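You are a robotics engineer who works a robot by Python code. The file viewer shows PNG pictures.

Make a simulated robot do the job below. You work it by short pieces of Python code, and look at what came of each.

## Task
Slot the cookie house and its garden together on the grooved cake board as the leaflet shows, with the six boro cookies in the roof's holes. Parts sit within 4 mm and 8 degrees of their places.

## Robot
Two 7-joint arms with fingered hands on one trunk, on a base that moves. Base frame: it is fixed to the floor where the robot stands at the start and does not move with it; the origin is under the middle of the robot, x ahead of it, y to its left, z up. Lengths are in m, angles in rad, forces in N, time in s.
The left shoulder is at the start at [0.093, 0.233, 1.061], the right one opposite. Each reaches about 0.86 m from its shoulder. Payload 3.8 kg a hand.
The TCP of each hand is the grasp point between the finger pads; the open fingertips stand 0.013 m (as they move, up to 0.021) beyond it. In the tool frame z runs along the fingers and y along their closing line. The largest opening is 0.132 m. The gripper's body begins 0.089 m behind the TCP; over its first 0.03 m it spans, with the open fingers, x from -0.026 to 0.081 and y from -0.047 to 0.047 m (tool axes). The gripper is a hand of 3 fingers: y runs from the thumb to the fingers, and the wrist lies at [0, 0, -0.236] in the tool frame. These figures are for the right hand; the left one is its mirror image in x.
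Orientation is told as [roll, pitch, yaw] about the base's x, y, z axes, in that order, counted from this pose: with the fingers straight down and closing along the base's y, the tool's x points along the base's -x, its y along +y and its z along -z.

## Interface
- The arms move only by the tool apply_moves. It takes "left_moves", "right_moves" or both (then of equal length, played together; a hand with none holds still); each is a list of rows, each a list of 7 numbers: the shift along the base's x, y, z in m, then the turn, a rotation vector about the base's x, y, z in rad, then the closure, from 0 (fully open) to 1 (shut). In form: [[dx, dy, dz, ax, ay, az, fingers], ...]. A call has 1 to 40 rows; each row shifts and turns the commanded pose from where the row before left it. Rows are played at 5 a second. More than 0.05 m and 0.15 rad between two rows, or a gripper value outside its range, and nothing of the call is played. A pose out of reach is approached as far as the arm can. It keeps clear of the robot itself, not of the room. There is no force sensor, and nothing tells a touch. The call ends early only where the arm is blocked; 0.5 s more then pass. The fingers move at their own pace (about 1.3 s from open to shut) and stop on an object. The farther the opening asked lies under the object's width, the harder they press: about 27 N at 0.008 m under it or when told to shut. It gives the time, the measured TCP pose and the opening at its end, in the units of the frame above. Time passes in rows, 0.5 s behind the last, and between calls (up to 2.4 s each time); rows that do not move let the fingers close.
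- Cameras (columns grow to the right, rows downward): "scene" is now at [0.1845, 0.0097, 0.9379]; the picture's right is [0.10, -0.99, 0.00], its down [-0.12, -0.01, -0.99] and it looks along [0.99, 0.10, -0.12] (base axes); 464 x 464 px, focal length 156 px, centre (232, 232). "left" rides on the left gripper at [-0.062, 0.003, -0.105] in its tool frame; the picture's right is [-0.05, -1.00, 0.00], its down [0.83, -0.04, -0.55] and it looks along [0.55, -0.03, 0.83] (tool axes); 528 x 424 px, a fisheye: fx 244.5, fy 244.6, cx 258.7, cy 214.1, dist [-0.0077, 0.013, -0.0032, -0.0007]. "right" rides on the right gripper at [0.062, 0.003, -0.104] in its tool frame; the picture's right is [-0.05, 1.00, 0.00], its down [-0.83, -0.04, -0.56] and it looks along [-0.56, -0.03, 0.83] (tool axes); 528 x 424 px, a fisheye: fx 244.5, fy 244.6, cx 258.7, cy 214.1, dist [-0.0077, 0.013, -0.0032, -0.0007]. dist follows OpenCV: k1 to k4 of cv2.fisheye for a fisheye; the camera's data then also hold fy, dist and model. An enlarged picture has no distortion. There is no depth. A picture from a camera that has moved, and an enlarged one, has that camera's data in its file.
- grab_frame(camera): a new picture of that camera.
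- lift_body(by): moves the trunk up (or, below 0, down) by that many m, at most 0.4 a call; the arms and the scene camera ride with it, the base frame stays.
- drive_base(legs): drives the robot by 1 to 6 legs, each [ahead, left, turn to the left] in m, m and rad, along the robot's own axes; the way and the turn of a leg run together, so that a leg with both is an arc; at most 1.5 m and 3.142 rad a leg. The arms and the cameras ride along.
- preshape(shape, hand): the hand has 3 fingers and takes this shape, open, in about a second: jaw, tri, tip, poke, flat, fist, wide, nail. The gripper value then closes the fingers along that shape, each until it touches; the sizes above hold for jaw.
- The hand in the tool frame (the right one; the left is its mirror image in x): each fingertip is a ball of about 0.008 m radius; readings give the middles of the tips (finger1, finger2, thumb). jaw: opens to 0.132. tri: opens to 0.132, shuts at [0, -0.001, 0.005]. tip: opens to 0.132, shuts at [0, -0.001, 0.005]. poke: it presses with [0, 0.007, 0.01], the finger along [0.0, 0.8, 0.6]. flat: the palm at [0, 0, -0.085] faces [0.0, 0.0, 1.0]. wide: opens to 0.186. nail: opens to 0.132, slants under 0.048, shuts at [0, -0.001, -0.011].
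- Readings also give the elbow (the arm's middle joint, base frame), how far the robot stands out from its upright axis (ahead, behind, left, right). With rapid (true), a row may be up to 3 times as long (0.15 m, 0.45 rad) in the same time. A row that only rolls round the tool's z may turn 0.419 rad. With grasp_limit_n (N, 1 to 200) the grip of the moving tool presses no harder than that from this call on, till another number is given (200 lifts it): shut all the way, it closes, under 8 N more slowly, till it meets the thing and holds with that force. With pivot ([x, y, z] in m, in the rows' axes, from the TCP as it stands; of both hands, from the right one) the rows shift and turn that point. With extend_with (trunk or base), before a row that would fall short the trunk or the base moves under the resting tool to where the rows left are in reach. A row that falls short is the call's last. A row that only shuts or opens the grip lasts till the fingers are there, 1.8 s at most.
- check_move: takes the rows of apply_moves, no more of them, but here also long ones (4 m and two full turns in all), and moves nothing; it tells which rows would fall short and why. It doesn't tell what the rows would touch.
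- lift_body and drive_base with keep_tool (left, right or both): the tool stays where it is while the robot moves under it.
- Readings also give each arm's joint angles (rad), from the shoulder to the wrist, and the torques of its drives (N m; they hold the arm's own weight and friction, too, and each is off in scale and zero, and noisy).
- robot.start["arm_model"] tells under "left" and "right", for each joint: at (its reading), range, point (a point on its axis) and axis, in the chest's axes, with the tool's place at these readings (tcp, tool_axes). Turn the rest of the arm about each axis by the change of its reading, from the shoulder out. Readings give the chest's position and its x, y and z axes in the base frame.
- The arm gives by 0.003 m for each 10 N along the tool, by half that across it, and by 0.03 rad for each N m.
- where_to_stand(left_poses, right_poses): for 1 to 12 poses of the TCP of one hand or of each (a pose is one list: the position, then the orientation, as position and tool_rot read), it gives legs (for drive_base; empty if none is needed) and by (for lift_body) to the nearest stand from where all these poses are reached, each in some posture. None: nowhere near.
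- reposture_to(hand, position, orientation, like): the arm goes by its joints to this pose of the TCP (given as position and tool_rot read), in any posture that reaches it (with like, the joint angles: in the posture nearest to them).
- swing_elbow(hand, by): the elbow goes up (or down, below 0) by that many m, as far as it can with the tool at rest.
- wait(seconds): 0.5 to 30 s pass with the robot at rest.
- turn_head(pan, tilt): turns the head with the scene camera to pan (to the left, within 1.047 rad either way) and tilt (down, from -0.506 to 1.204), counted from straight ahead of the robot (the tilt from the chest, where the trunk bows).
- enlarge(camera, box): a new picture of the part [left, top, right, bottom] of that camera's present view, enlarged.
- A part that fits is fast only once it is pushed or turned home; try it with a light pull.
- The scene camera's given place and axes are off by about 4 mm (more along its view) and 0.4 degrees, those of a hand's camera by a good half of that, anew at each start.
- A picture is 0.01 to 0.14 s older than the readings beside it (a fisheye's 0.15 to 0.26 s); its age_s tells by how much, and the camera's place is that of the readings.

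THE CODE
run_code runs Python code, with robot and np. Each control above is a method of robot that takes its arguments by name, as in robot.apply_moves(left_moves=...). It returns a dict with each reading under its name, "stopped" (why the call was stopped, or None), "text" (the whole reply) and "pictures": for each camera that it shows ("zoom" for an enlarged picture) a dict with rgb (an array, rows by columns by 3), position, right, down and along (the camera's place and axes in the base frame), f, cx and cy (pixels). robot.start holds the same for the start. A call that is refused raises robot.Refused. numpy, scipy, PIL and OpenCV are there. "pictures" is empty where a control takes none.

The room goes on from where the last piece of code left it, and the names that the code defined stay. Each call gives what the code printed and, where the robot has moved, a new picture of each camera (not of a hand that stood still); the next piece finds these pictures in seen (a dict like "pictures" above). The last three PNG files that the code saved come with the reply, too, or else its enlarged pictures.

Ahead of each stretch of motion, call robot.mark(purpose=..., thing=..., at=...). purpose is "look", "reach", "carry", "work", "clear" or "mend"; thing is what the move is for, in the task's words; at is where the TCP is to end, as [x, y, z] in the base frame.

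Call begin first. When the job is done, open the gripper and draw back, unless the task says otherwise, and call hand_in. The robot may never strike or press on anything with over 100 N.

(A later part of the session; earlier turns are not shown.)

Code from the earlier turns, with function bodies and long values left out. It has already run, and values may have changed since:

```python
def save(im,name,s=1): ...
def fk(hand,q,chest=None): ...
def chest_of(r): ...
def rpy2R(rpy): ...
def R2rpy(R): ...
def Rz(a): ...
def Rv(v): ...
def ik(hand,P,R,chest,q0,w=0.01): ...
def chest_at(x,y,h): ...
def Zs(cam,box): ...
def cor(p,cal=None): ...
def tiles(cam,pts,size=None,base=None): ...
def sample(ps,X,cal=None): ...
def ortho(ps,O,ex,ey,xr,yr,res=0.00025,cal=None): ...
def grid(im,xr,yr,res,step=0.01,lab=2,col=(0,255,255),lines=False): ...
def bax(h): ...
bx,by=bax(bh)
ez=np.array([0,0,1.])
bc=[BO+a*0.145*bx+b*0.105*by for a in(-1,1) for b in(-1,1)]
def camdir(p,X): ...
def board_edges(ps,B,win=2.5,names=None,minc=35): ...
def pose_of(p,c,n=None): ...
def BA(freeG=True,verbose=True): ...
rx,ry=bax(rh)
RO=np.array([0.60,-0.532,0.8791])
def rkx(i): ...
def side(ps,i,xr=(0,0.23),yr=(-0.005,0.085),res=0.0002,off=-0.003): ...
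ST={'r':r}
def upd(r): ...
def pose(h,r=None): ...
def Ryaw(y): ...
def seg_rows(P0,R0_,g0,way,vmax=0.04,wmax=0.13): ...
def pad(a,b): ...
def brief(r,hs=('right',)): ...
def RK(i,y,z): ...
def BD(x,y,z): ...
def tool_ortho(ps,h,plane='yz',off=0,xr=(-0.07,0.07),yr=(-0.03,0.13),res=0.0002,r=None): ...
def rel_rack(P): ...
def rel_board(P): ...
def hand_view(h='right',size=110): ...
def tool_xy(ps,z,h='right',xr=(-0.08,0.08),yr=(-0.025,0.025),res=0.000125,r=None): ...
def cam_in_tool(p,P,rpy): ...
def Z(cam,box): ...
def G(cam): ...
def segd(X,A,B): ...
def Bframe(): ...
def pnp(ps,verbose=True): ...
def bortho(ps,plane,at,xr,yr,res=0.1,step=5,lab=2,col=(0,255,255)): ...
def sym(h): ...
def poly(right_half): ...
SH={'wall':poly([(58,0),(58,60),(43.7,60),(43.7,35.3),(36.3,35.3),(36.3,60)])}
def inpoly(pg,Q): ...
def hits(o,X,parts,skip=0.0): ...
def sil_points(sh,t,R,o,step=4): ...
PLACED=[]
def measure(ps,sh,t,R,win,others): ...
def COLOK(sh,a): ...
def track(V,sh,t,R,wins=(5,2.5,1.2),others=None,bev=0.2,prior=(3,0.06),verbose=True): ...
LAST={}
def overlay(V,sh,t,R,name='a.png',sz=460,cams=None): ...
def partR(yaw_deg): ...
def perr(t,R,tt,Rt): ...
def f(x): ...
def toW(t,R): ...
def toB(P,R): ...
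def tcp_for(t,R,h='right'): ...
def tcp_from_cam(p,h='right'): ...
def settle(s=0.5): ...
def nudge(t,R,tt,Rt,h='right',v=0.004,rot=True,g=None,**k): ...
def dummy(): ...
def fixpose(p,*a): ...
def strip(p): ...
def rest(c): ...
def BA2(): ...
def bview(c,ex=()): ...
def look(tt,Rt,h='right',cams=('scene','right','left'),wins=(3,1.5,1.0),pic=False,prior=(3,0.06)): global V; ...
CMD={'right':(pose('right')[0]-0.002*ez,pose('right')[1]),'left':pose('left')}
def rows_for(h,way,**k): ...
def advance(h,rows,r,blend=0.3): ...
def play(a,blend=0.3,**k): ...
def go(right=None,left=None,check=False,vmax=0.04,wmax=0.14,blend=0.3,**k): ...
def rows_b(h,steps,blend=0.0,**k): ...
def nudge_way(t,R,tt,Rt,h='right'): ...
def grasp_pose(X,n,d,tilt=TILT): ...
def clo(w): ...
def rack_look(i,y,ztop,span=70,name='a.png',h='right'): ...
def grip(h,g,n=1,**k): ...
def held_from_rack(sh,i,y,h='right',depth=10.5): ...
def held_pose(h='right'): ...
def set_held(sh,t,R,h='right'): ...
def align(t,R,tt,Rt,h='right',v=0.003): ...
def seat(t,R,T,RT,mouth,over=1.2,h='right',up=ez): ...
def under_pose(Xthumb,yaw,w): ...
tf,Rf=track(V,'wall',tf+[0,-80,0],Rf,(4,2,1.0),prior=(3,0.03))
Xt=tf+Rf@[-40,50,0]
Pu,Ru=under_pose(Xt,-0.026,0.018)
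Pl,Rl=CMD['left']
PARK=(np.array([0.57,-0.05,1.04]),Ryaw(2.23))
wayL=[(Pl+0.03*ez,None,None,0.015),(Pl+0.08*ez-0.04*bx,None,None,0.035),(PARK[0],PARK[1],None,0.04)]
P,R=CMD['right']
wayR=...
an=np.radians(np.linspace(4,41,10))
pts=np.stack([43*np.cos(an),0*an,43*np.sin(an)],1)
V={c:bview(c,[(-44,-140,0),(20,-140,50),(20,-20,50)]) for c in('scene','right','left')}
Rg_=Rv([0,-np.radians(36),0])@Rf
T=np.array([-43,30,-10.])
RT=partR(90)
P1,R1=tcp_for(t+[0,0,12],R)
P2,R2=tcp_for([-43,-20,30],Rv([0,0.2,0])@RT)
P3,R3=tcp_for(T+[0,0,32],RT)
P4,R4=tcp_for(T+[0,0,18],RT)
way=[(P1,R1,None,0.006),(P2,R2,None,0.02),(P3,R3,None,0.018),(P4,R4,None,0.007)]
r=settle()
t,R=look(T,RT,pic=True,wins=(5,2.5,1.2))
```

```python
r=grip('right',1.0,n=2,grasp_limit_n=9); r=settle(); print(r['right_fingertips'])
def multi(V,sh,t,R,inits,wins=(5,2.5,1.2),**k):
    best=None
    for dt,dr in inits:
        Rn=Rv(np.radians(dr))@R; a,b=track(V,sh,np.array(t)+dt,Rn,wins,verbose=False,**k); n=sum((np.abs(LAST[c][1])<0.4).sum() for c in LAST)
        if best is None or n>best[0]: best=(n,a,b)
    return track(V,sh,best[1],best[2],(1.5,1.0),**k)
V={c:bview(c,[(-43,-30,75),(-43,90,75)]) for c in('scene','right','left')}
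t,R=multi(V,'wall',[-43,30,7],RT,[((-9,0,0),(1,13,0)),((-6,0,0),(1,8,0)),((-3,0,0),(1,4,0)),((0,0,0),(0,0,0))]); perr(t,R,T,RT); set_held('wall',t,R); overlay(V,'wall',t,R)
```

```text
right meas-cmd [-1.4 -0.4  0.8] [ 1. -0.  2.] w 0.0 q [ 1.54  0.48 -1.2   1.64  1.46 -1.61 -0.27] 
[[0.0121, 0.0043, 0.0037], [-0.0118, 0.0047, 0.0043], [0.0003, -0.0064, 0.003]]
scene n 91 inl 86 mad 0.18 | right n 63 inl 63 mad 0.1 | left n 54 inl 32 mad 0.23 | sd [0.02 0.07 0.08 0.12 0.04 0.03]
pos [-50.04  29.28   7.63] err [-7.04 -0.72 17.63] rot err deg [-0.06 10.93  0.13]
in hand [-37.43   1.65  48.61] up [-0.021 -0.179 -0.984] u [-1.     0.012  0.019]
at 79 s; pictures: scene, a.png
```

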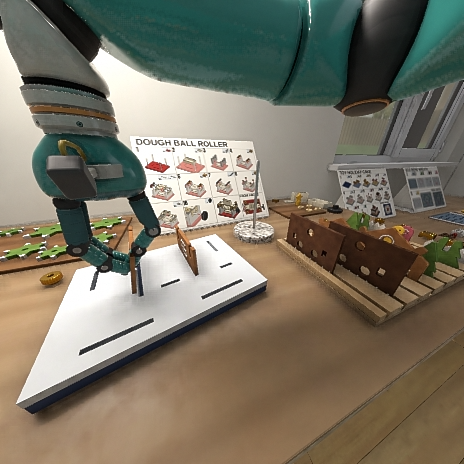

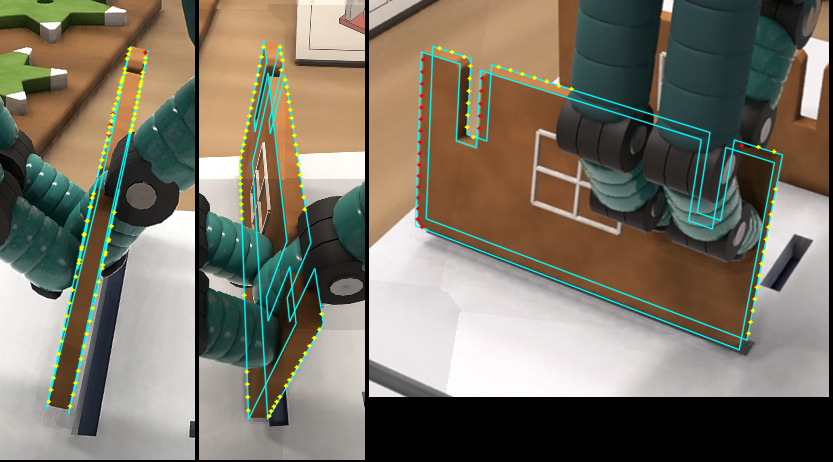

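```python
P,Rh=CMD['right']
a=bortho(V['scene'],'y',-10,(-75,-10),(20,85),0.125); b=bortho(V['left'],'x',-45,(-40,25),(20,85),0.125); c=bortho(V['right'],'y',-10,(-75,-10),(20,85),0.125)
save(np.hstack([a,b,c]),'a.png'); print(rel_board(P))
```

```text
[-48.2388  -9.0588  55.5183]
at 79 s; pictures: a.png
```

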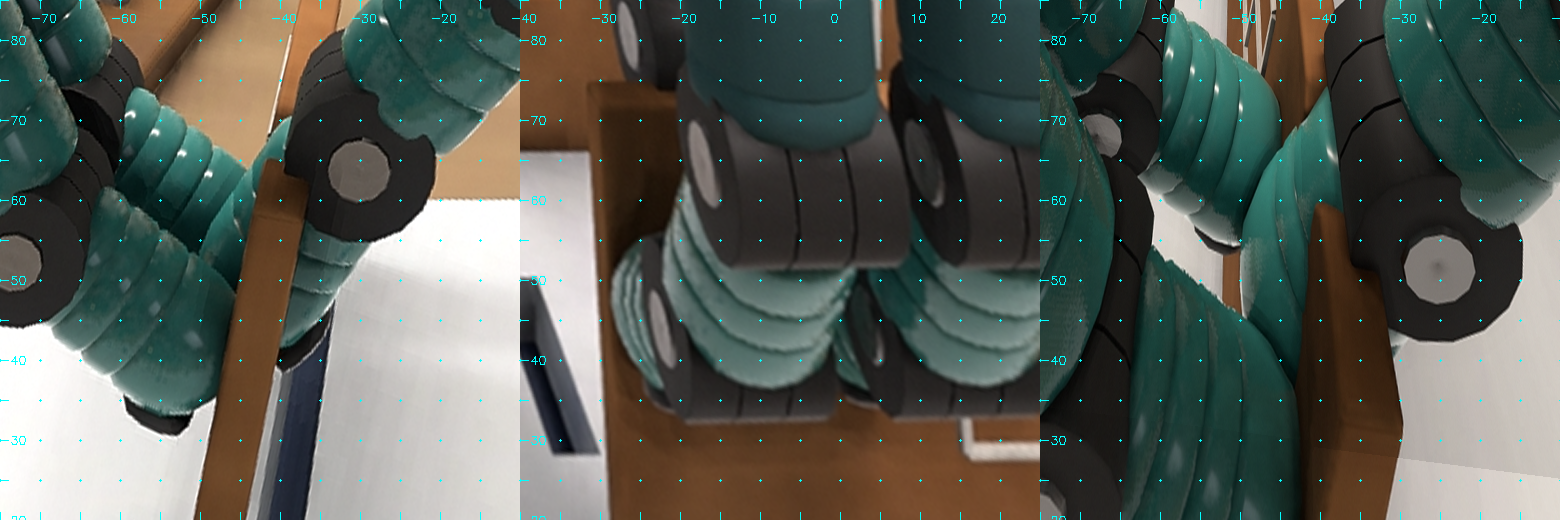

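```python
align(t,R,T+[0,0,13],RT,v=0.004); t,R=look(T,RT)
```

```text
right meas-cmd [-0.6 -0.7  1.8] [ 4. -2. -5.] w 0.0 q [ 1.62  0.37 -1.28  1.53  1.44 -1.72 -0.23] 
scene n 43 inl 42 mad 0.11 | right n 55 inl 54 mad 0.09 | left n 80 inl 58 mad 0.22 | sd [0.02 0.06 0.06 0.09 0.05 0.02]
pos [-42.96  29.89   2.79] err [ 0.04 -0.11 12.79] rot err deg [ 0.15  0.07 -0.17]
in hand [-37.31   1.64  48.82] up [-0.019 -0.18  -0.983] u [-1.     0.008  0.017]
at 80 s; pictures: scene, right, a.png
```

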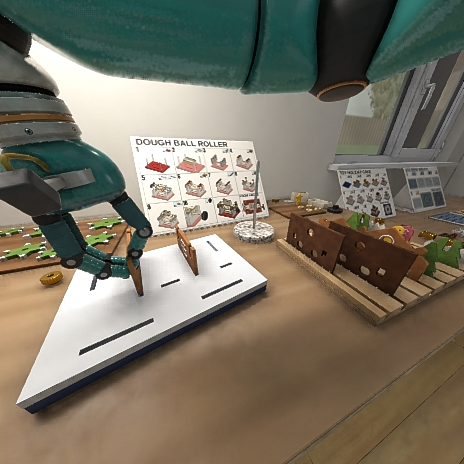

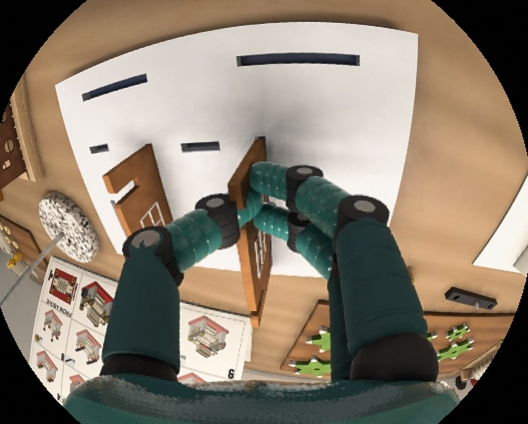

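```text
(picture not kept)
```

```python
seat(t,R,T,RT,10); t,R=look(T,RT)
```

```text
right meas-cmd [-1.4 -1.1  1.4] [ 4. -4. -1.] w 0.0 q [ 1.6   0.36 -1.29  1.52  1.42 -1.71 -0.24] 
scene n 43 inl 43 mad 0.12 | right n 49 inl 49 mad 0.05 | left n 52 inl 31 mad 0.18 | sd [0.03 0.06 0.07 0.1  0.06 0.02]
pos [-43.25  31.72  -5.7 ] err [-0.25  1.72  4.3 ] rot err deg [ 4.4  -0.08 -0.07]
in hand [-39.13   0.91  43.4 ] up [ 0.058 -0.179 -0.982] u [-0.998 -0.007 -0.058]
at 82 s; pictures: scene, right, a.png
```

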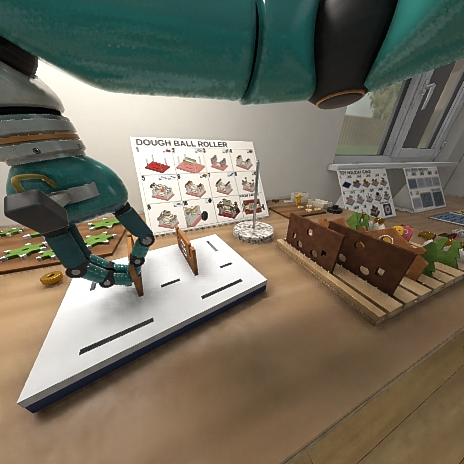

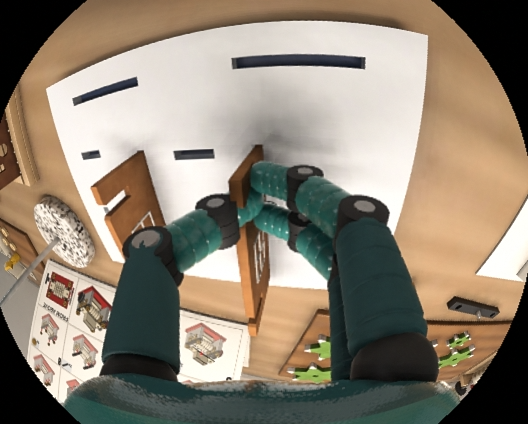

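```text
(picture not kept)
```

```python
P1,R1=nudge_way(t,R,t+[0,-1.7,1.5],R); P2,R2=nudge_way(t,R,T+[0,0,1.5],RT); P3,R3=nudge_way(t,R,T+[0,0,-0.3],RT)
go(right=[(P1,R1,None,0.002),(P2,R2,None,0.0015),(P3,R3,None,0.002)],blend=0); settle(); t,R=look(T,RT,wins=(5,2.5,1.2))
```

```text
right meas-cmd [-3.9 -1.3  2.9] [ 6. -2. -1.] w 0.0 q [ 1.59  0.34 -1.28  1.44  1.47 -1.73 -0.31] 
scene n 43 inl 43 mad 0.1 | right n 48 inl 47 mad 0.08 | left n 53 inl 31 mad 0.23 | sd [0.03 0.06 0.08 0.11 0.06 0.02]
pos [-42.85  31.84  -5.58] err [0.15 1.84 4.42] rot err deg [ 4.49 -1.43  0.3 ]
in hand [-40.7   -0.09  38.69] up [ 0.136 -0.154 -0.979] u [-0.991 -0.015 -0.136]
at 84 s; pictures: scene, right, a.png
```

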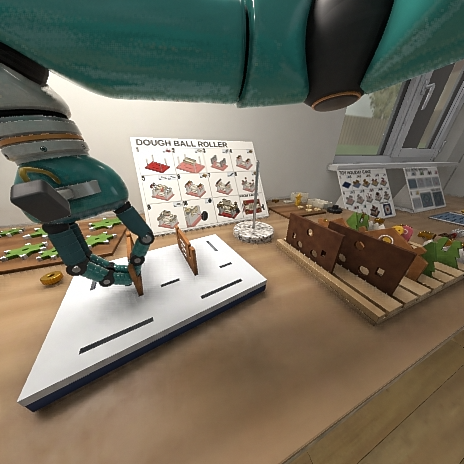

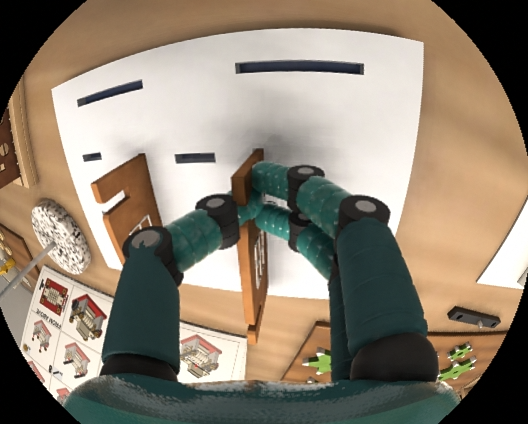

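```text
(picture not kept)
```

```python
r=rows_b('right',[(0.4,-2.3,1.8),(0.3,-1.6,1.6),(0,-1.2,0.8)]); settle(); t,R=look(T,RT,wins=(5,2.5,1.2))
```

```text
right meas-cmd [ 0.8 -0.8 -0.3] [ 6. -2. -1.] w 0.0 q [ 1.59  0.35 -1.27  1.45  1.47 -1.73 -0.3 ] 
scene n 43 inl 43 mad 0.08 | right n 47 inl 47 mad 0.05 | left n 48 inl 29 mad 0.24 | sd [0.03 0.06 0.07 0.1  0.06 0.02]
pos [-42.89  29.69  -7.81] err [ 0.11 -0.31  2.19] rot err deg [1.49 0.63 0.27]
in hand [-44.01   1.77  44.69] up [ 0.084 -0.19  -0.978] u [-0.996 -0.007 -0.084]
at 86 s; pictures: scene, a.png
```

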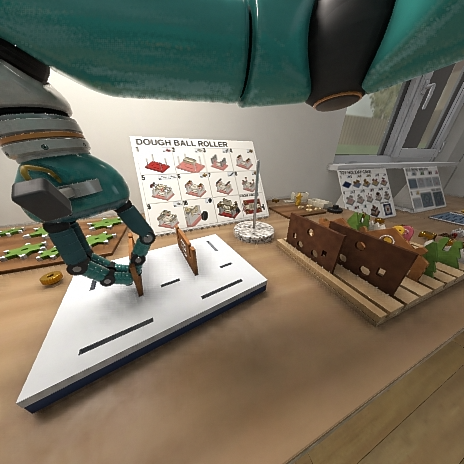

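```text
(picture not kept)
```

```python
align(t,R,T+[0,0,-0.6],RT,v=0.0015); t,R=look(T,RT)
```

```text
right meas-cmd [-0.2  0.4  0.2] [ 3. -3. -3.] w 0.0 q [ 1.6   0.32 -1.28  1.4   1.49 -1.75 -0.32] 
scene n 42 inl 42 mad 0.09 | right n 47 inl 47 mad 0.06 | left n 46 inl 28 mad 0.21 | sd [0.03 0.06 0.07 0.1  0.07 0.02]
pos [-43.14  29.49 -10.1 ] err [-0.14 -0.51 -0.1 ] rot err deg [-0.07 -0.53 -0.05]
in hand [-43.47   1.82  44.22] up [ 0.083 -0.18  -0.98 ] u [-0.997 -0.007 -0.083]
at 87 s; pictures: scene, a.png
```

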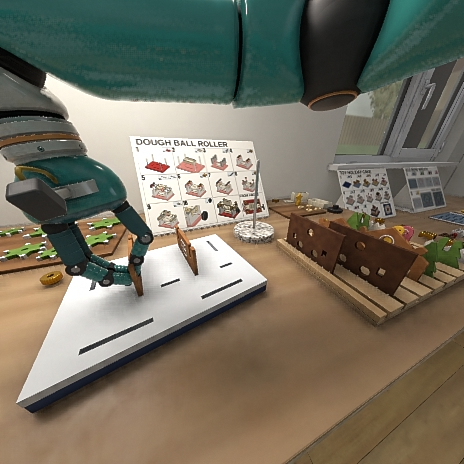

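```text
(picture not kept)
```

```python
robot.mark(purpose='clear',thing='first side wall',at=list(CMD['right'][0]+0.06*ez))
r=grip('right',clo(0.009)); r=settle(); print(r['right_fingertips']); t,R=look(T,RT,wins=(5,2.5,1.2),pic=True)
```

```text
right meas-cmd [-0.2  0.5 -0.1] [ 3. -5. -5.] w 0.0098 q [ 1.6   0.32 -1.28  1.4   1.49 -1.75 -0.32] 
[[0.0127, 0.0088, 0.0039], [-0.0117, 0.0103, 0.005], [0.0001, -0.0111, 0.0018]]
scene n 16 inl 13 mad 0.07 | right n 38 inl 37 mad 0.04 | left n 27 inl 18 mad 0.32 | sd [0.05 0.06 0.13 0.16 0.15 0.03]
pos [-44.48  29.35 -20.58] err [ -1.48  -0.65 -10.58] rot err deg [-0.21  5.67 -0.11]
in hand [-44.19   5.12  54.23] up [ 0.079 -0.286 -0.955] u [-0.997 -0.008 -0.08 ]
at 89 s; pictures: scene, right, a.png
```

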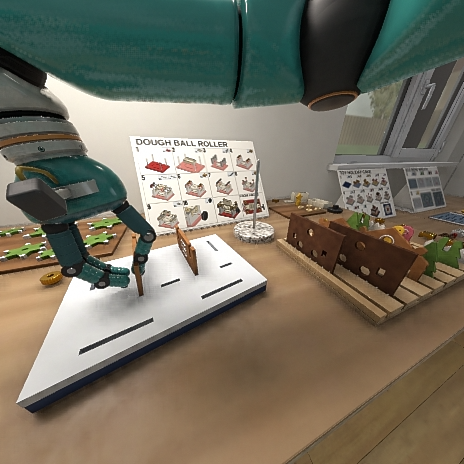

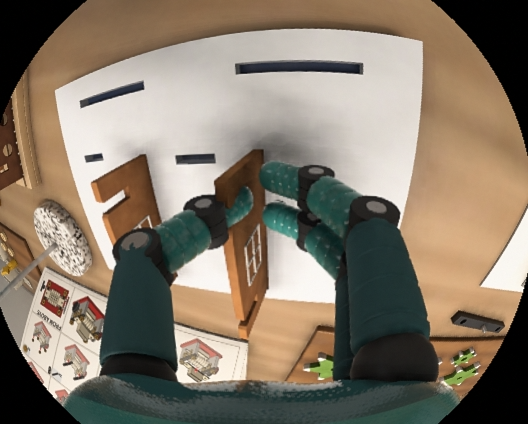

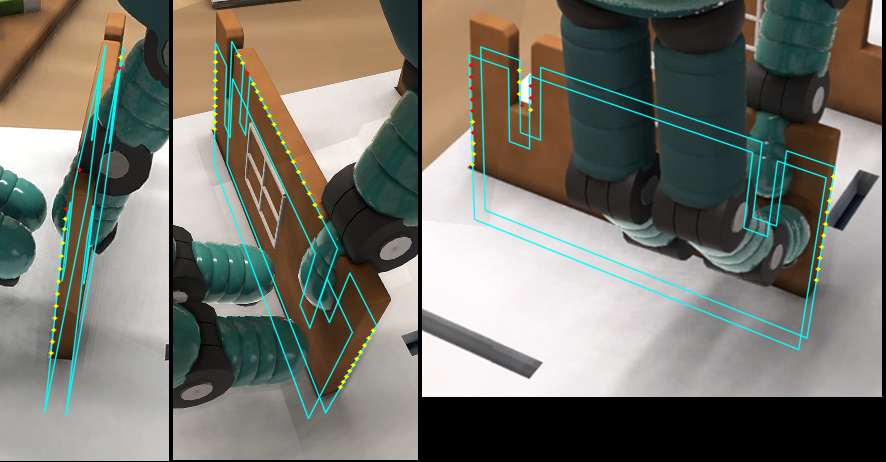

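```python
q=pnp(tiles('scene',bc))
t,R=multi(V,'wall',T,RT,[((-0.5,-0.5,0),(0,5.6,0)),((-0.5,-0.5,2),(0,5.6,0))],wins=(2,1.2)); perr(t,R,T,RT); set_held('wall',t,R)
a=bortho(V['scene'],'y',-10,(-75,-10),(-5,75),0.16); c=bortho(V['right'],'y',-10,(-75,-10),(-5,75),0.16); b=bortho(V['left'],'x',-42,(-40,25),(-5,75),0.16)
save(np.hstack([a,b,c]),'a.png'); print(r['right_joint torques'])
```

```text
scene pnp n 112 mad 0.026 corr [ 0.7  0.1 -0.2 -0.  -1.5 -0.8]
scene n 44 inl 42 mad 0.1 | right n 46 inl 46 mad 0.07 | left n 46 inl 29 mad 0.23 | sd [0.03 0.05 0.07 0.09 0.07 0.03]
pos [-43.22  29.39  -8.71] err [-0.22 -0.61  1.29] rot err deg [-0.15  5.49 -0.09]
in hand [-43.24   1.64  42.85] up [ 0.08  -0.283 -0.956] u [-0.997 -0.008 -0.081]
[16.92, 3.95, 5.17, 0.63, 0.17, -0.33, 0.13]
at 89 s; pictures: a.png
```

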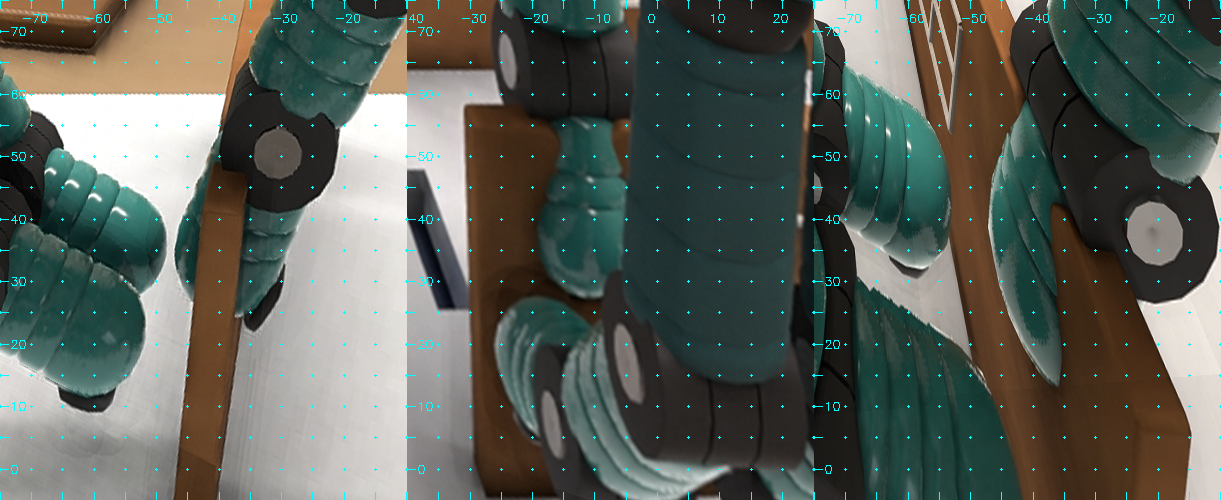

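```python
def thumb_state():
    global t,R,V
    r=ST['r']; V={c:bview(c,[(-43,-30,55),(-43,90,55)]) for c in('scene','right','left')}
    t,R=track(V,'wall',t,R,(2,1.2),prior=(1.5,0.04)); perr(t,R,T,RT)
    Pc,Rc=tcp_from_cam(V['right'][0]); X=rel_board(Pc+Rc@np.array(r['right_fingertips'][2])); print('thumb in wall frame',np.round((X-t)@R,1),'torques',r['right_joint torques'])
    save(bortho(V['scene'],'y',-10,(-75,-10),(-5,75),0.2),'a.png')
robot.mark(purpose='mend',thing='thumb wedged in the side wall',at=list(CMD['right'][0]+0.01*bx))
r=rows_b('right',[(0,0,-1.6),(1.5,0,-0.4),(1.5,0,-0.3)]); r=settle(1.0); thumb_state()
```

```text
right meas-cmd [0.5 0.8 1.2] [ 3. -5. -3.] w 0.0078 q [ 1.59  0.33 -1.28  1.41  1.49 -1.75 -0.32] 
scene n 47 inl 45 mad 0.11 | right n 47 inl 47 mad 0.05 | left n 47 inl 37 mad 0.33 | sd [0.03 0.05 0.07 0.09 0.07 0.03]
pos [-43.29  29.41  -9.03] err [-0.29 -0.59  0.97] rot err deg [ 0.31  6.   -0.1 ]
thumb in wall frame [-39.7  44.8   0.5] torques [15.5, 4.15, 3.64, 0.52, 0.18, -0.75, 0.13]
at 91 s; pictures: scene, a.png
```

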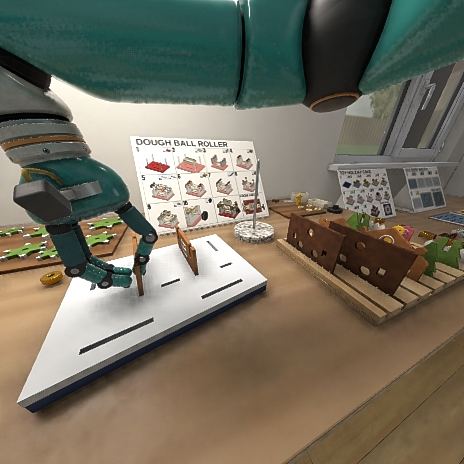

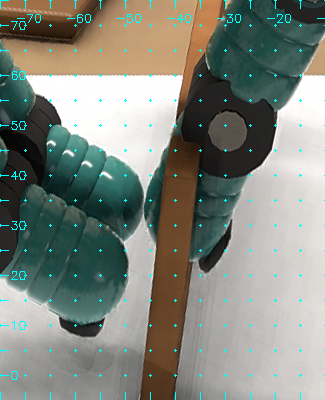

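```python
Xb=toW(t+R@[-40,44.8,0.5],R)[0]; P0,Rh0=CMD['right']
def twist(a,dx):
    D=Rv(ez*np.radians(a)); return (Xb+D@(P0-Xb)+bx*dx/1000,D@Rh0,None)
r=go(right=[twist(9,0.5),twist(-9,1.5),twist(9,2.5),twist(0,3)],wmax=0.08,blend=0); r=settle(); thumb_state()
```

```text
right meas-cmd [ 0.3 -1.   0. ] [ 2.  2. -1.] w 0.0076 q [ 1.58  0.34 -1.28  1.41  1.49 -1.75 -0.33] 
scene n 56 inl 48 mad 0.15 | right n 52 inl 52 mad 0.08 | left n 52 inl 34 mad 0.3 | sd [0.03 0.06 0.07 0.09 0.07 0.03]
pos [-43.24  29.88  -9.58] err [-0.24 -0.12  0.42] rot err deg [-0.04  4.77 -0.09]
thumb in wall frame [-42.1  44.    5. ] torques [16.98, 4.08, 5.24, 0.81, -0.06, -0.14, 0.11]
at 94 s; pictures: scene, right, a.png
```

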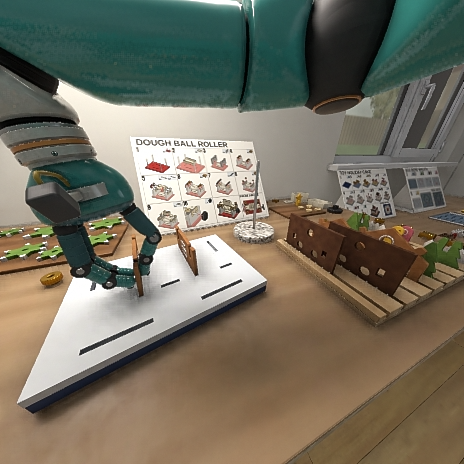

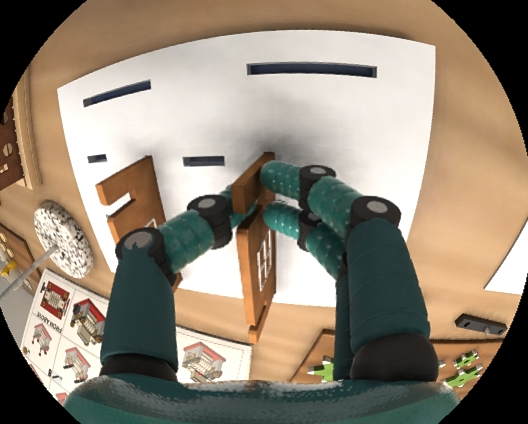

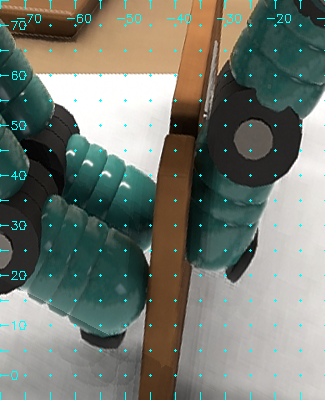

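```python
robot.mark(purpose='clear',thing='first side wall',at=list(CMD['right'][0]+0.06*ez))
r=grip('right',clo(0.026)); r=settle(); print(r['right_fingertips']); R=RT.copy(); thumb_state(); q=pnp(tiles('scene',bc))
```

```text
right meas-cmd [ 0.3 -1.  -0.1] [ 0.  1. -0.] w 0.0251 q [ 1.58  0.34 -1.28  1.41  1.49 -1.75 -0.33] 
[[0.0122, 0.0212, 0.0045], [-0.012, 0.021, 0.0061], [-0.0004, -0.0219, 0.0041]]
scene n 11 inl 3 mad 0.94 | right n 31 inl 23 mad 0.09 | left n 44 inl 19 mad 0.69 | sd [0.08 0.14 0.29 0.3  0.18 0.07]
pos [-40.67  29.79 -10.64] err [ 2.33 -0.21 -0.64] rot err deg [ 1.29 -2.81  0.31]
thumb in wall frame [-40.5  44.7  21.6] torques [17.16, 3.7, 5.61, 0.79, -0.05, -0.05, 0.16]
scene pnp n 117 mad 0.024 corr [ 0.7  0.1 -0.3  0.  -1.4 -0.7]
at 95 s; pictures: scene, right, a.png
```

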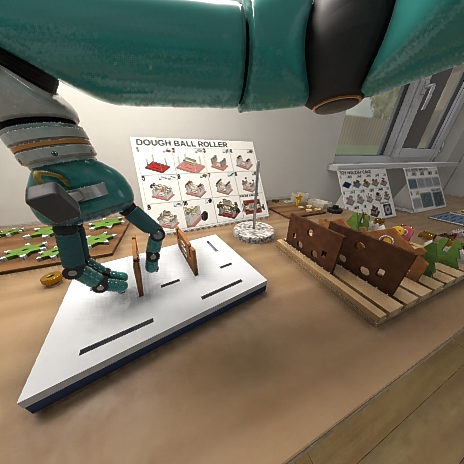

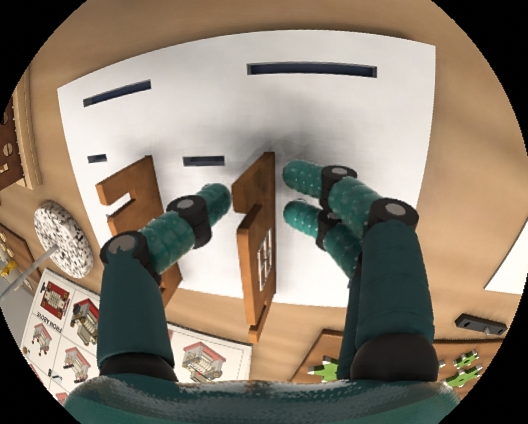

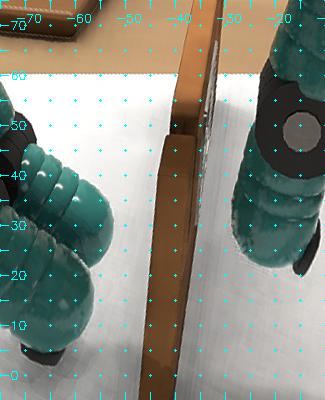

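```python
t,R=multi(V,'wall',T,RT,[((-0.3,0,0.3),(0,4.5,0)),((-0.3,0,0.3),(0,3,0))],wins=(2,1.2),prior=(1,0.03)); perr(t,R,T,RT)
Pc,Rc=tcp_from_cam(V['right'][0]); print([np.round(rel_board(Pc+Rc@np.array(f)),1) for f in r['right_fingertips']])
save(np.hstack([bortho(V['right'],'z',35,(-65,-10),(-35,25),0.15),bortho(V['scene'],'y',-10,(-65,-10),(10,70),0.15)]),'a.png')
```

```text
scene n 56 inl 49 mad 0.13 | right n 53 inl 53 mad 0.08 | left n 59 inl 38 mad 0.21 | sd [0.03 0.05 0.07 0.09 0.07 0.02]
pos [-43.26  29.87  -9.85] err [-0.26 -0.13  0.15] rot err deg [-0.05  4.73 -0.07]
[array([-63.4, -24.6,  26.7]), array([-62.7,  -0.6,  23.1]), array([-21.1, -11.6,  34.1])]
at 95 s; pictures: a.png
```

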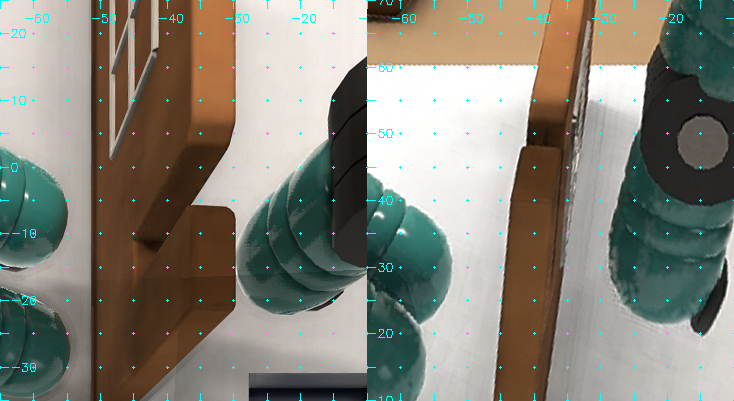

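```python
robot.mark(purpose='work',thing='first side wall, set upright',at=list(CMD['right'][0]+0.035*by-0.011*bx+0.009*ez))
r=rows_b('right',[(-2,12,5),(-2,14,4),(-1.5,9,0),(-2,0,0),(-2,0,0),(-1.5,0,0)]); r=settle()
V={c:bview(c,[(-43,-30,55),(-43,90,55)]) for c in('scene','right','left')}
t,R=multi(V,'wall',T,RT,[((-0.3,0,0.2),(0,a,0)) for a in (-1.5,0,1.5,3)],wins=(2,1.2),prior=(1,0.03)); perr(t,R,T,RT); dummy()
```

```text
right meas-cmd [-0.2 -0.5 -0.1] [ 0.  1. -0.] w 0.0248 q [ 1.63  0.26 -1.27  1.2   1.48 -1.75 -0.46] 
scene n 44 inl 42 mad 0.1 | right n 59 inl 59 mad 0.09 | left n 40 inl 40 mad 0.41 | sd [0.03 0.04 0.06 0.09 0.08 0.03]
pos [-42.99  29.66  -9.99] err [ 0.01 -0.34  0.01] rot err deg [-0.05 -0.42 -0.07]
at 98 s; pictures: scene, right, a.png
```

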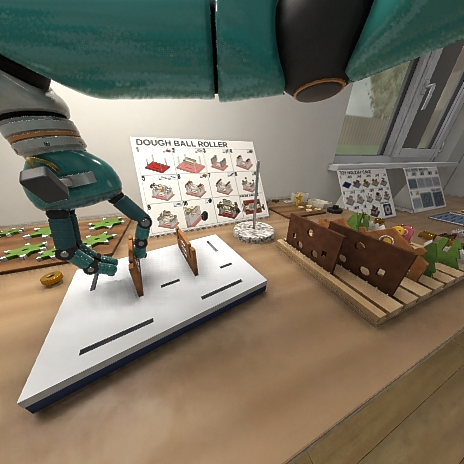

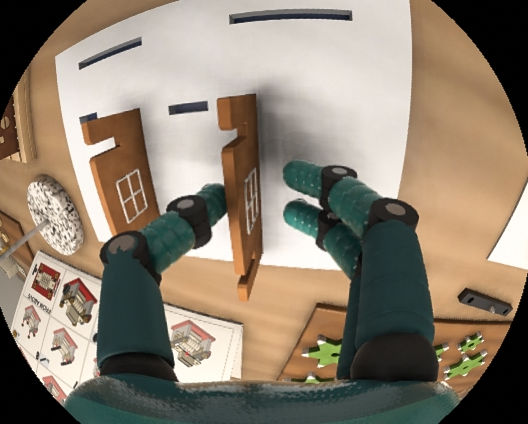

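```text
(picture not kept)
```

```python
PLACED.append(('wall',np.array([-43,29.7,-10.]),partR(90)))
SH['gable']=poly([(39.3,0),(39.3,25.7),(46.7,25.7),(46.7,0),(60,0),(60,47),(46,55.75),(51.3,64.2),(42.3,69.9),(37,61.4),(0,84.5)])
def approach(Pg,Rg,w,zc=1.0,pre=None,hi=0.06):
    """from the board to a pinch in the rack"""
    P,R=CMD['right']; A=P.copy(); A[2]=max(zc,P[2]); Bp=Pg-0.05*rx; Bp[2]=max(zc+0.005,Pg[2]+hi+0.02); C=Pg.copy(); C[2]=max(Pg[2]+hi,zc-0.012)
    return [(A+0.03*rx,None,clo(w)),(Bp,Rg,None,0.048),(C,None,None,0.03),(Pg+0.024*ez,None,None,0.02),(Pg,None,None,0.008)]
robot.mark(purpose='clear',thing='first side wall',at=list(CMD['right'][0]+0.05*ez))
r=rows_b('right',[(4,0,0),(4,0,4),(0,0,16),(0,0,22)],blend=0.3)
Pg,Rg=grasp_pose(RK(3,80,61.5),-rx,-ez)
robot.mark(purpose='reach',thing='back gable of the cookie house',at=list(Pg))
way=approach(Pg,Rg,0.017); go(right=way,check=True); r=go(right=way); r=settle()
def rack_look(i,y,zp,span=45,name='a.png',h='right'):
    ps=tiles(h,[RK(i,y+a,z)+b*rx for a in(-span,span) for b in(-0.02,0.02) for z in(0,zp+10)],size=130,base=rest(h))
    x=rkx(i); xr=(x-0.018,x+0.018); yr=((y-span)/1000,(y+span)/1000)
    a=np.rot90(grid(ortho(ps,RO+zp/1000*ez,rx,ry,xr,yr,0.00015),xr,yr,0.00015,step=0.005))
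    print('tcp cam',np.round(rel_rack(tcp_from_cam(ps[0],h)[0]),1),'read',np.round(rel_rack(pose(h)[0]),1),'want',np.round(rel_rack(Pg),1))
    save(a,name); return ps
ps=rack_look(3,80,61.5)
```

```text
right meas-cmd [-0.6 -1.8  0.5] [ 0.  1. -0.] w 0.0248 q [ 1.69  0.31 -1.24  1.24  1.54 -1.8  -0.45] 
17 every row is in reach
right meas-cmd [ 0.3 -0.7 -0.5] [3. 0. 3.] w 0.0163 q [ 1.12  1.88 -1.21  2.13  1.79 -1.18 -1.03] 
tcp cam [134.3  79.6  65.1] read [134.6  80.1  65.2] want [133.5  80.   65.6]
at 103 s; pictures: scene, right, a.png
```

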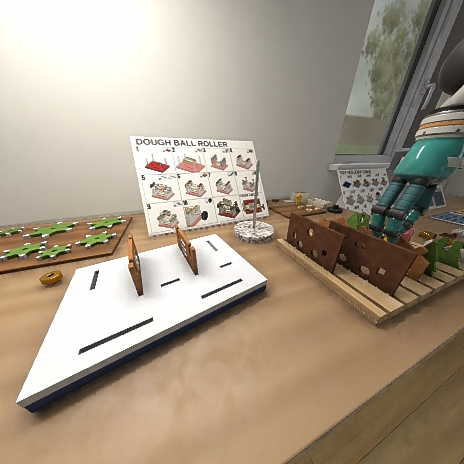

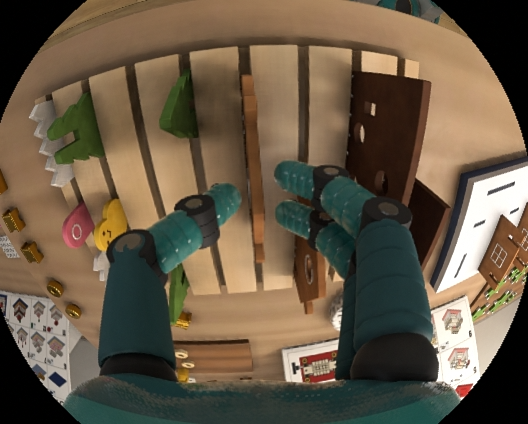

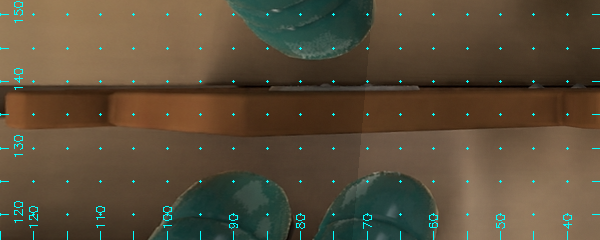

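```python
def carry(T,RT,hover,zc,drop=0.03,side=0.05,h='right'):
    Pt,Rt=tcp_for(T+[0,0,hover],RT); P,R=CMD[h]; A=P.copy(); A[2]=zc-0.018; A2=P-0.03*rx; A2[2]=zc
    Bp=Pt+side*bx; Bp[2]=max(zc,Pt[2]+drop+0.015); C=Pt+drop*ez
    return [(P+0.016*ez,None,None,0.008),(A,None,None,0.032),(A2,None,None),(Bp,Rt,None,0.048),(C,None,None,0.03),(Pt+0.010*ez,None,None,0.019),(Pt,None,None,0.005)]
T=np.array([0,70,0.]); RT=partR(180)
r=grip('right',1.0,grasp_limit_n=15); print(r['right_fingertips']); held_from_rack('gable',3,80,depth=10)
robot.mark(purpose='carry',thing='back gable of the cookie house',at=list(tcp_for(T,RT)[0]))
way=carry(T,RT,58,1.048,drop=0.022); go(right=way,check=True); r=go(right=way); r=settle(); t,R=look(T,RT,pic=True,wins=(5,2.5,1.2))
```

```text
right meas-cmd [-1.  -1.2 -0.4] [3. 0. 3.] w 0.0012 q [ 1.12  1.88 -1.21  2.13  1.79 -1.18 -1.03] 
[[0.012, 0.008, 0.0053], [-0.0124, 0.0086, 0.0049], [0.0008, -0.0102, 0.0039]]
24 every row is in reach
right meas-cmd [0.2 0.6 1.5] [-2.  3.  0.] w 0.0012 q [ 1.72  0.48 -1.19  1.16  1.66 -1.73 -2.24] 
scene n 95 inl 76 mad 0.24 | right n 95 inl 82 mad 0.16 | left n 53 inl 38 mad 0.32 | sd [0.04 0.02 0.04 0.04 0.06 0.03]
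pos [ 2.07 68.18 57.23] err [ 2.07 -1.82 57.23] rot err deg [-0.27 -0.6  -0.19]
in hand [ 2.25 -4.87 76.5 ] up [-0.01   0.076 -0.997] u [-1.    -0.005  0.01 ]
at 110 s; pictures: scene, right, a.png
```

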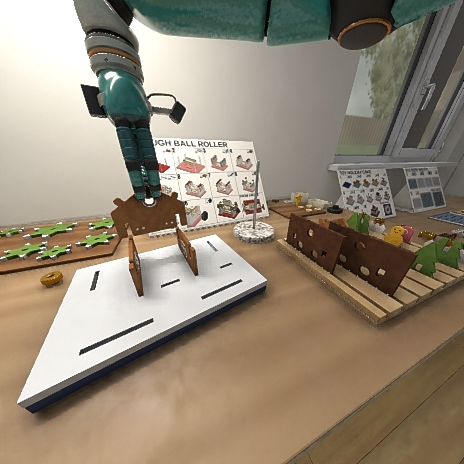

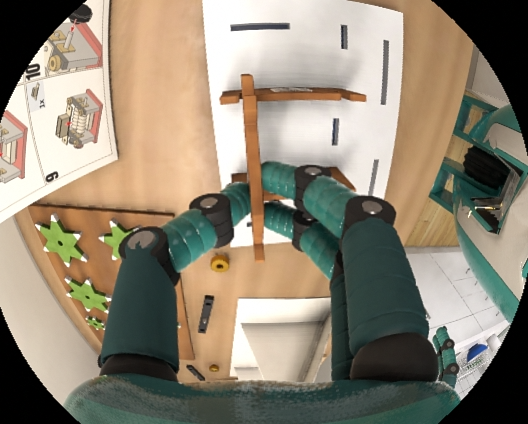

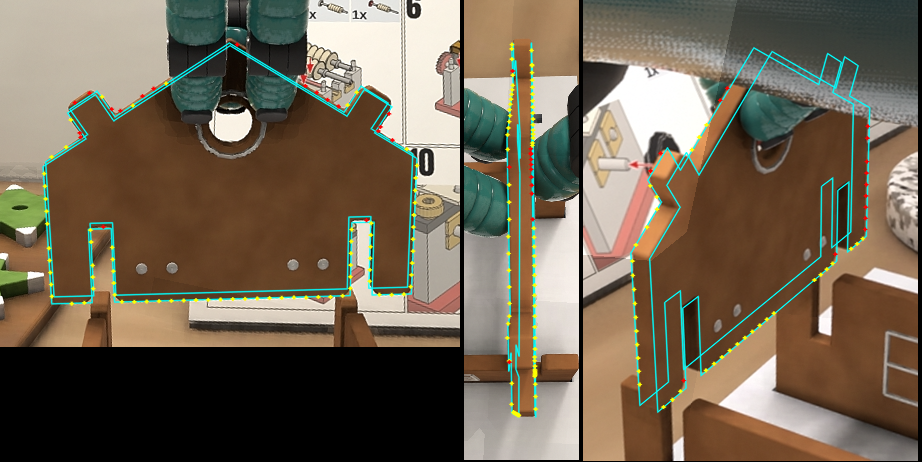

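```python
O,M=Bframe(); Pp,Rp=toW(t,R); sgn=-1 if (cor(V['scene'][0])['position']-Pp)@Rp[:,2]<0 else 1
xr=(-0.065,0.065); yr=(-0.003,0.09)
save(grid(ortho(V['scene'],Pp+sgn*0.003*Rp[:,2],Rp[:,0],Rp[:,1],xr,yr,0.00011),xr,yr,0.00011,step=0.005),'a.png')
for k,(sh,tw,Rw) in enumerate(PLACED):
    a,b=track(V,sh,tw,Rw,(1.5,1.0),others=[p for j,p in enumerate(PLACED) if j!=k]+[('gable',t,R)],prior=(1,0.02)); perr(a,b,tw,Rw)
```

```text
scene n 50 inl 50 mad 0.16 | right n 58 inl 56 mad 0.09 | left n 63 inl 58 mad 0.26 | sd [0.03 0.05 0.06 0.1  0.07 0.03]
pos [ 42.9   29.46 -10.01] err [-0.1  -0.54 -0.01] rot err deg [-0.11  0.04  0.06]
scene n 49 inl 48 mad 0.07 | right n 25 inl 24 mad 0.11 | left n 69 inl 47 mad 0.11 | sd [0.03 0.04 0.07 0.1  0.07 0.03]
pos [-43.38  30.04  -9.97] err [-0.38  0.34  0.03] rot err deg [0.01 0.13 0.06]
at 110 s; pictures: a.png
```

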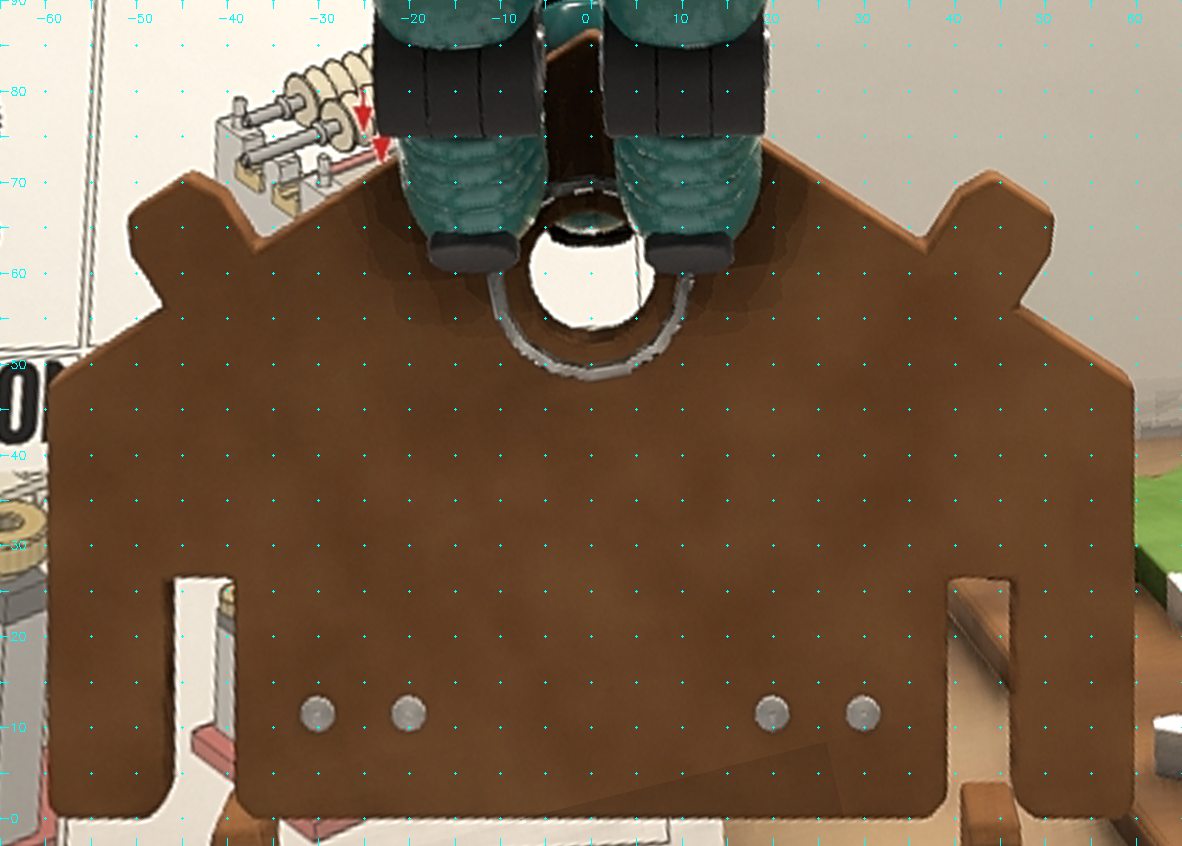

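```python
SH['gable']=poly([(39.25,0),(39.25,26.3),(46.75,26.3),(46.75,0),(59.9,0),(59.9,47.6),(46.8,55.9),(52,64.3),(42.1,70.6),(36.8,62.2),(0,85.4)])
t,R=track(V,'gable',t,R,(1.5,1.0)); T=np.array([-0.2,69.8,0.]); RT=partR(179.6); perr(t,R,T,RT); set_held('gable',t,R)
align(t,R,T+[0,0,53],RT); t,R=look(T,RT)
```

```text
scene n 95 inl 91 mad 0.12 | right n 93 inl 83 mad 0.14 | left n 54 inl 48 mad 0.22 | sd [0.03 0.02 0.03 0.04 0.05 0.03]
pos [ 2.08 68.17 57.19] err [ 2.28 -1.63 57.19] rot err deg [-0.3  -0.56  0.22]
in hand [ 2.26 -4.87 76.54] up [-0.01   0.076 -0.997] u [-1.    -0.004  0.009]
right meas-cmd [-0.5 -0.5  0.9] [-3.  2.  3.] w 0.0012 q [ 1.71  0.48 -1.19  1.18  1.65 -1.72 -2.23] 
scene n 96 inl 92 mad 0.15 | right n 94 inl 83 mad 0.15 | left n 57 inl 52 mad 0.3 | sd [0.03 0.02 0.03 0.04 0.05 0.03]
pos [-0.37 68.67 53.4 ] err [-0.17 -1.13 53.4 ] rot err deg [-0.04 -0.12  0.27]
in hand [ 2.09 -3.71 76.23] up [-0.012  0.075 -0.997] u [-1.     0.     0.012]
at 111 s; pictures: scene, right, a.png
```

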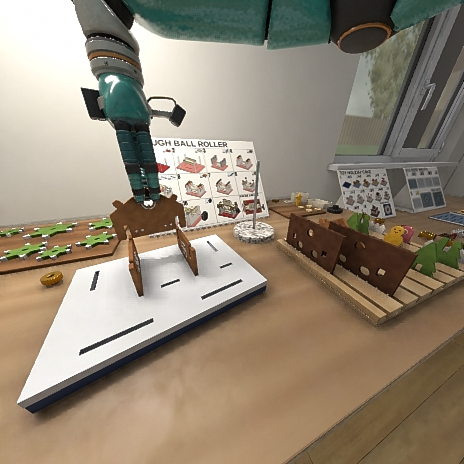

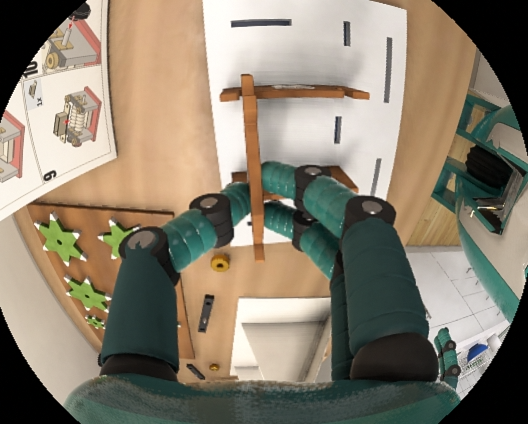

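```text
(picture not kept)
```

```python
P1,R1=nudge_way(t,R,T+[0,0,52],RT); P2,_=nudge_way(t,R,T+[0,0,29],RT)
go(right=[(P1,R1,None,0.003),(P2,None,None,0.005)],blend=0); settle(); t,R=look(T,RT)
```

```text
right meas-cmd [ 0.9 -1.1 -0.6] [-4.  2. -2.] w 0.0012 q [ 1.67  0.47 -1.2   1.18  1.62 -1.68 -2.23] 
scene n 75 inl 70 mad 0.13 | right n 87 inl 78 mad 0.12 | left n 40 inl 33 mad 0.21 | sd [0.04 0.02 0.03 0.04 0.05 0.03]
pos [ 0.68 70.57 28.62] err [ 0.88  0.77 28.62] rot err deg [-0.04 -0.06 -0.28]
in hand [ 2.97 -4.51 76.54] up [-0.013  0.074 -0.997] u [-1.    -0.005  0.012]
at 113 s; pictures: scene, right, a.png
```

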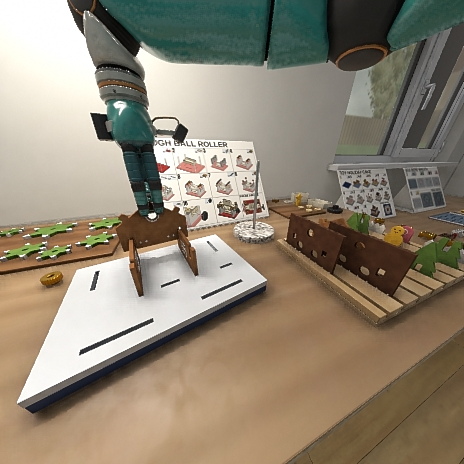

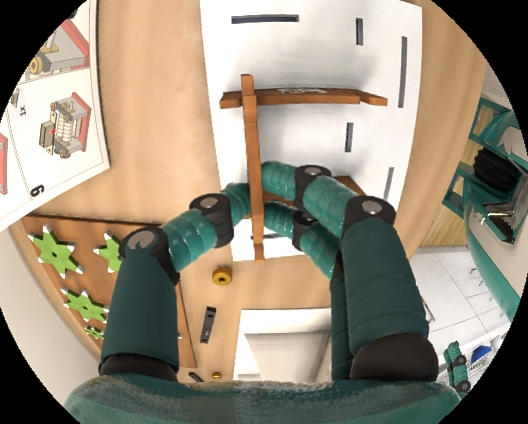

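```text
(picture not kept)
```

```python
P1,R1=nudge_way(t,R,T+[0,0,27],RT); P2,_=nudge_way(t,R,T+[0,0,21],RT); P3,_=nudge_way(t,R,T+[-0.3,-0.3,4],RT); P4,_=nudge_way(t,R,T+[-0.3,-0.3,-1],RT)
go(right=[(P1,R1,None,0.003),(P2,None,None,0.002),(P3,None,None,0.0045),(P4,None,None,0.0025)],blend=0); settle(); t,R=look(T,RT)
```

```text
right meas-cmd [-0.1 -0.2  2.1] [ 1.  1. -6.] w 0.0014 q [ 1.62  0.46 -1.21  1.19  1.59 -1.64 -2.23] 
scene n 64 inl 58 mad 0.18 | right n 90 inl 80 mad 0.12 | left n 38 inl 35 mad 0.22 | sd [0.04 0.03 0.05 0.06 0.08 0.03]
pos [-0.86 69.63  0.47] err [-0.66 -0.17  0.47] rot err deg [ 0.08  0.1  -0.05]
in hand [ 2.59 -4.53 75.07] up [-0.011  0.076 -0.997] u [-1.    -0.006  0.011]
at 116 s; pictures: scene, right, a.png
```

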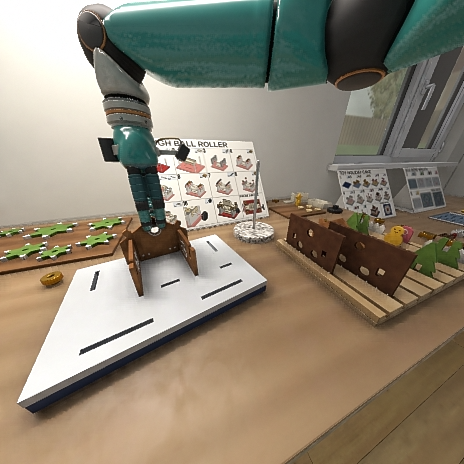

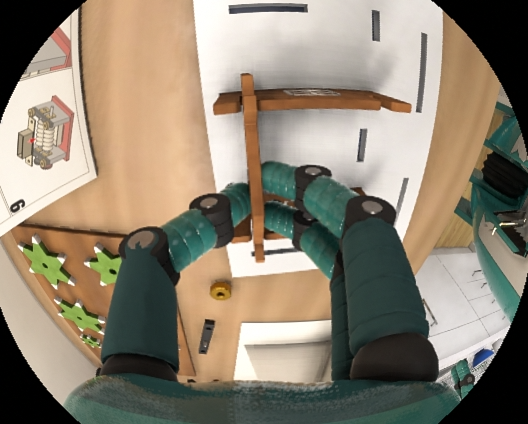

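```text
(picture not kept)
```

```python
def release(name,w=0.02,up=0.035,h='right'):
    robot.mark(purpose='clear',thing=name,at=list(CMD[h][0]+up*ez))
    r=grip(h,clo(w))
    if r[h+'_width']<w-0.004: r=settle()
    assert r[h+'_width']>w-0.004, r[h+'_width']
    P,R=CMD[h]; return go(**{h:[(P+0.008*ez,None,None,0.008),(P+up*ez,None,None,0.015)]})
PLACED.append(('gable',t.copy(),R.copy()))
release('back gable',up=0.03)
Pg,Rg=grasp_pose(RK(2,151,61.5),-rx,-ez)
robot.mark(purpose='reach',thing='front gable of the cookie house',at=list(Pg))
way=approach(Pg,Rg,0.015,zc=1.005)[:-1]; go(right=way,check=True); r=go(right=way); r=settle(); ps=rack_look(2,150,74,span=50)
```

```text
right meas-cmd [ 0.8 -1.1 -0.1] [ 1.  2. -6.] w 0.0191 q [ 1.62  0.46 -1.21  1.19  1.59 -1.64 -2.22] 
right meas-cmd [ 0.6 -1.6  0.4] [ 1.  1. -6.] w 0.0192 q [ 1.66  0.47 -1.18  1.19  1.61 -1.69 -2.22] 
18 every row is in reach
right meas-cmd [-0.3 -2.  -2. ] [-0.  0. -1.] w 0.0155 q [ 1.19  1.62 -1.1   1.94  1.76 -1.38 -0.94] 
tcp cam [ 98.1 149.9  88.6] read [ 96.3 150.3  87.9] want [ 94.5 151.   65.6]
at 123 s; pictures: scene, right, a.png
```

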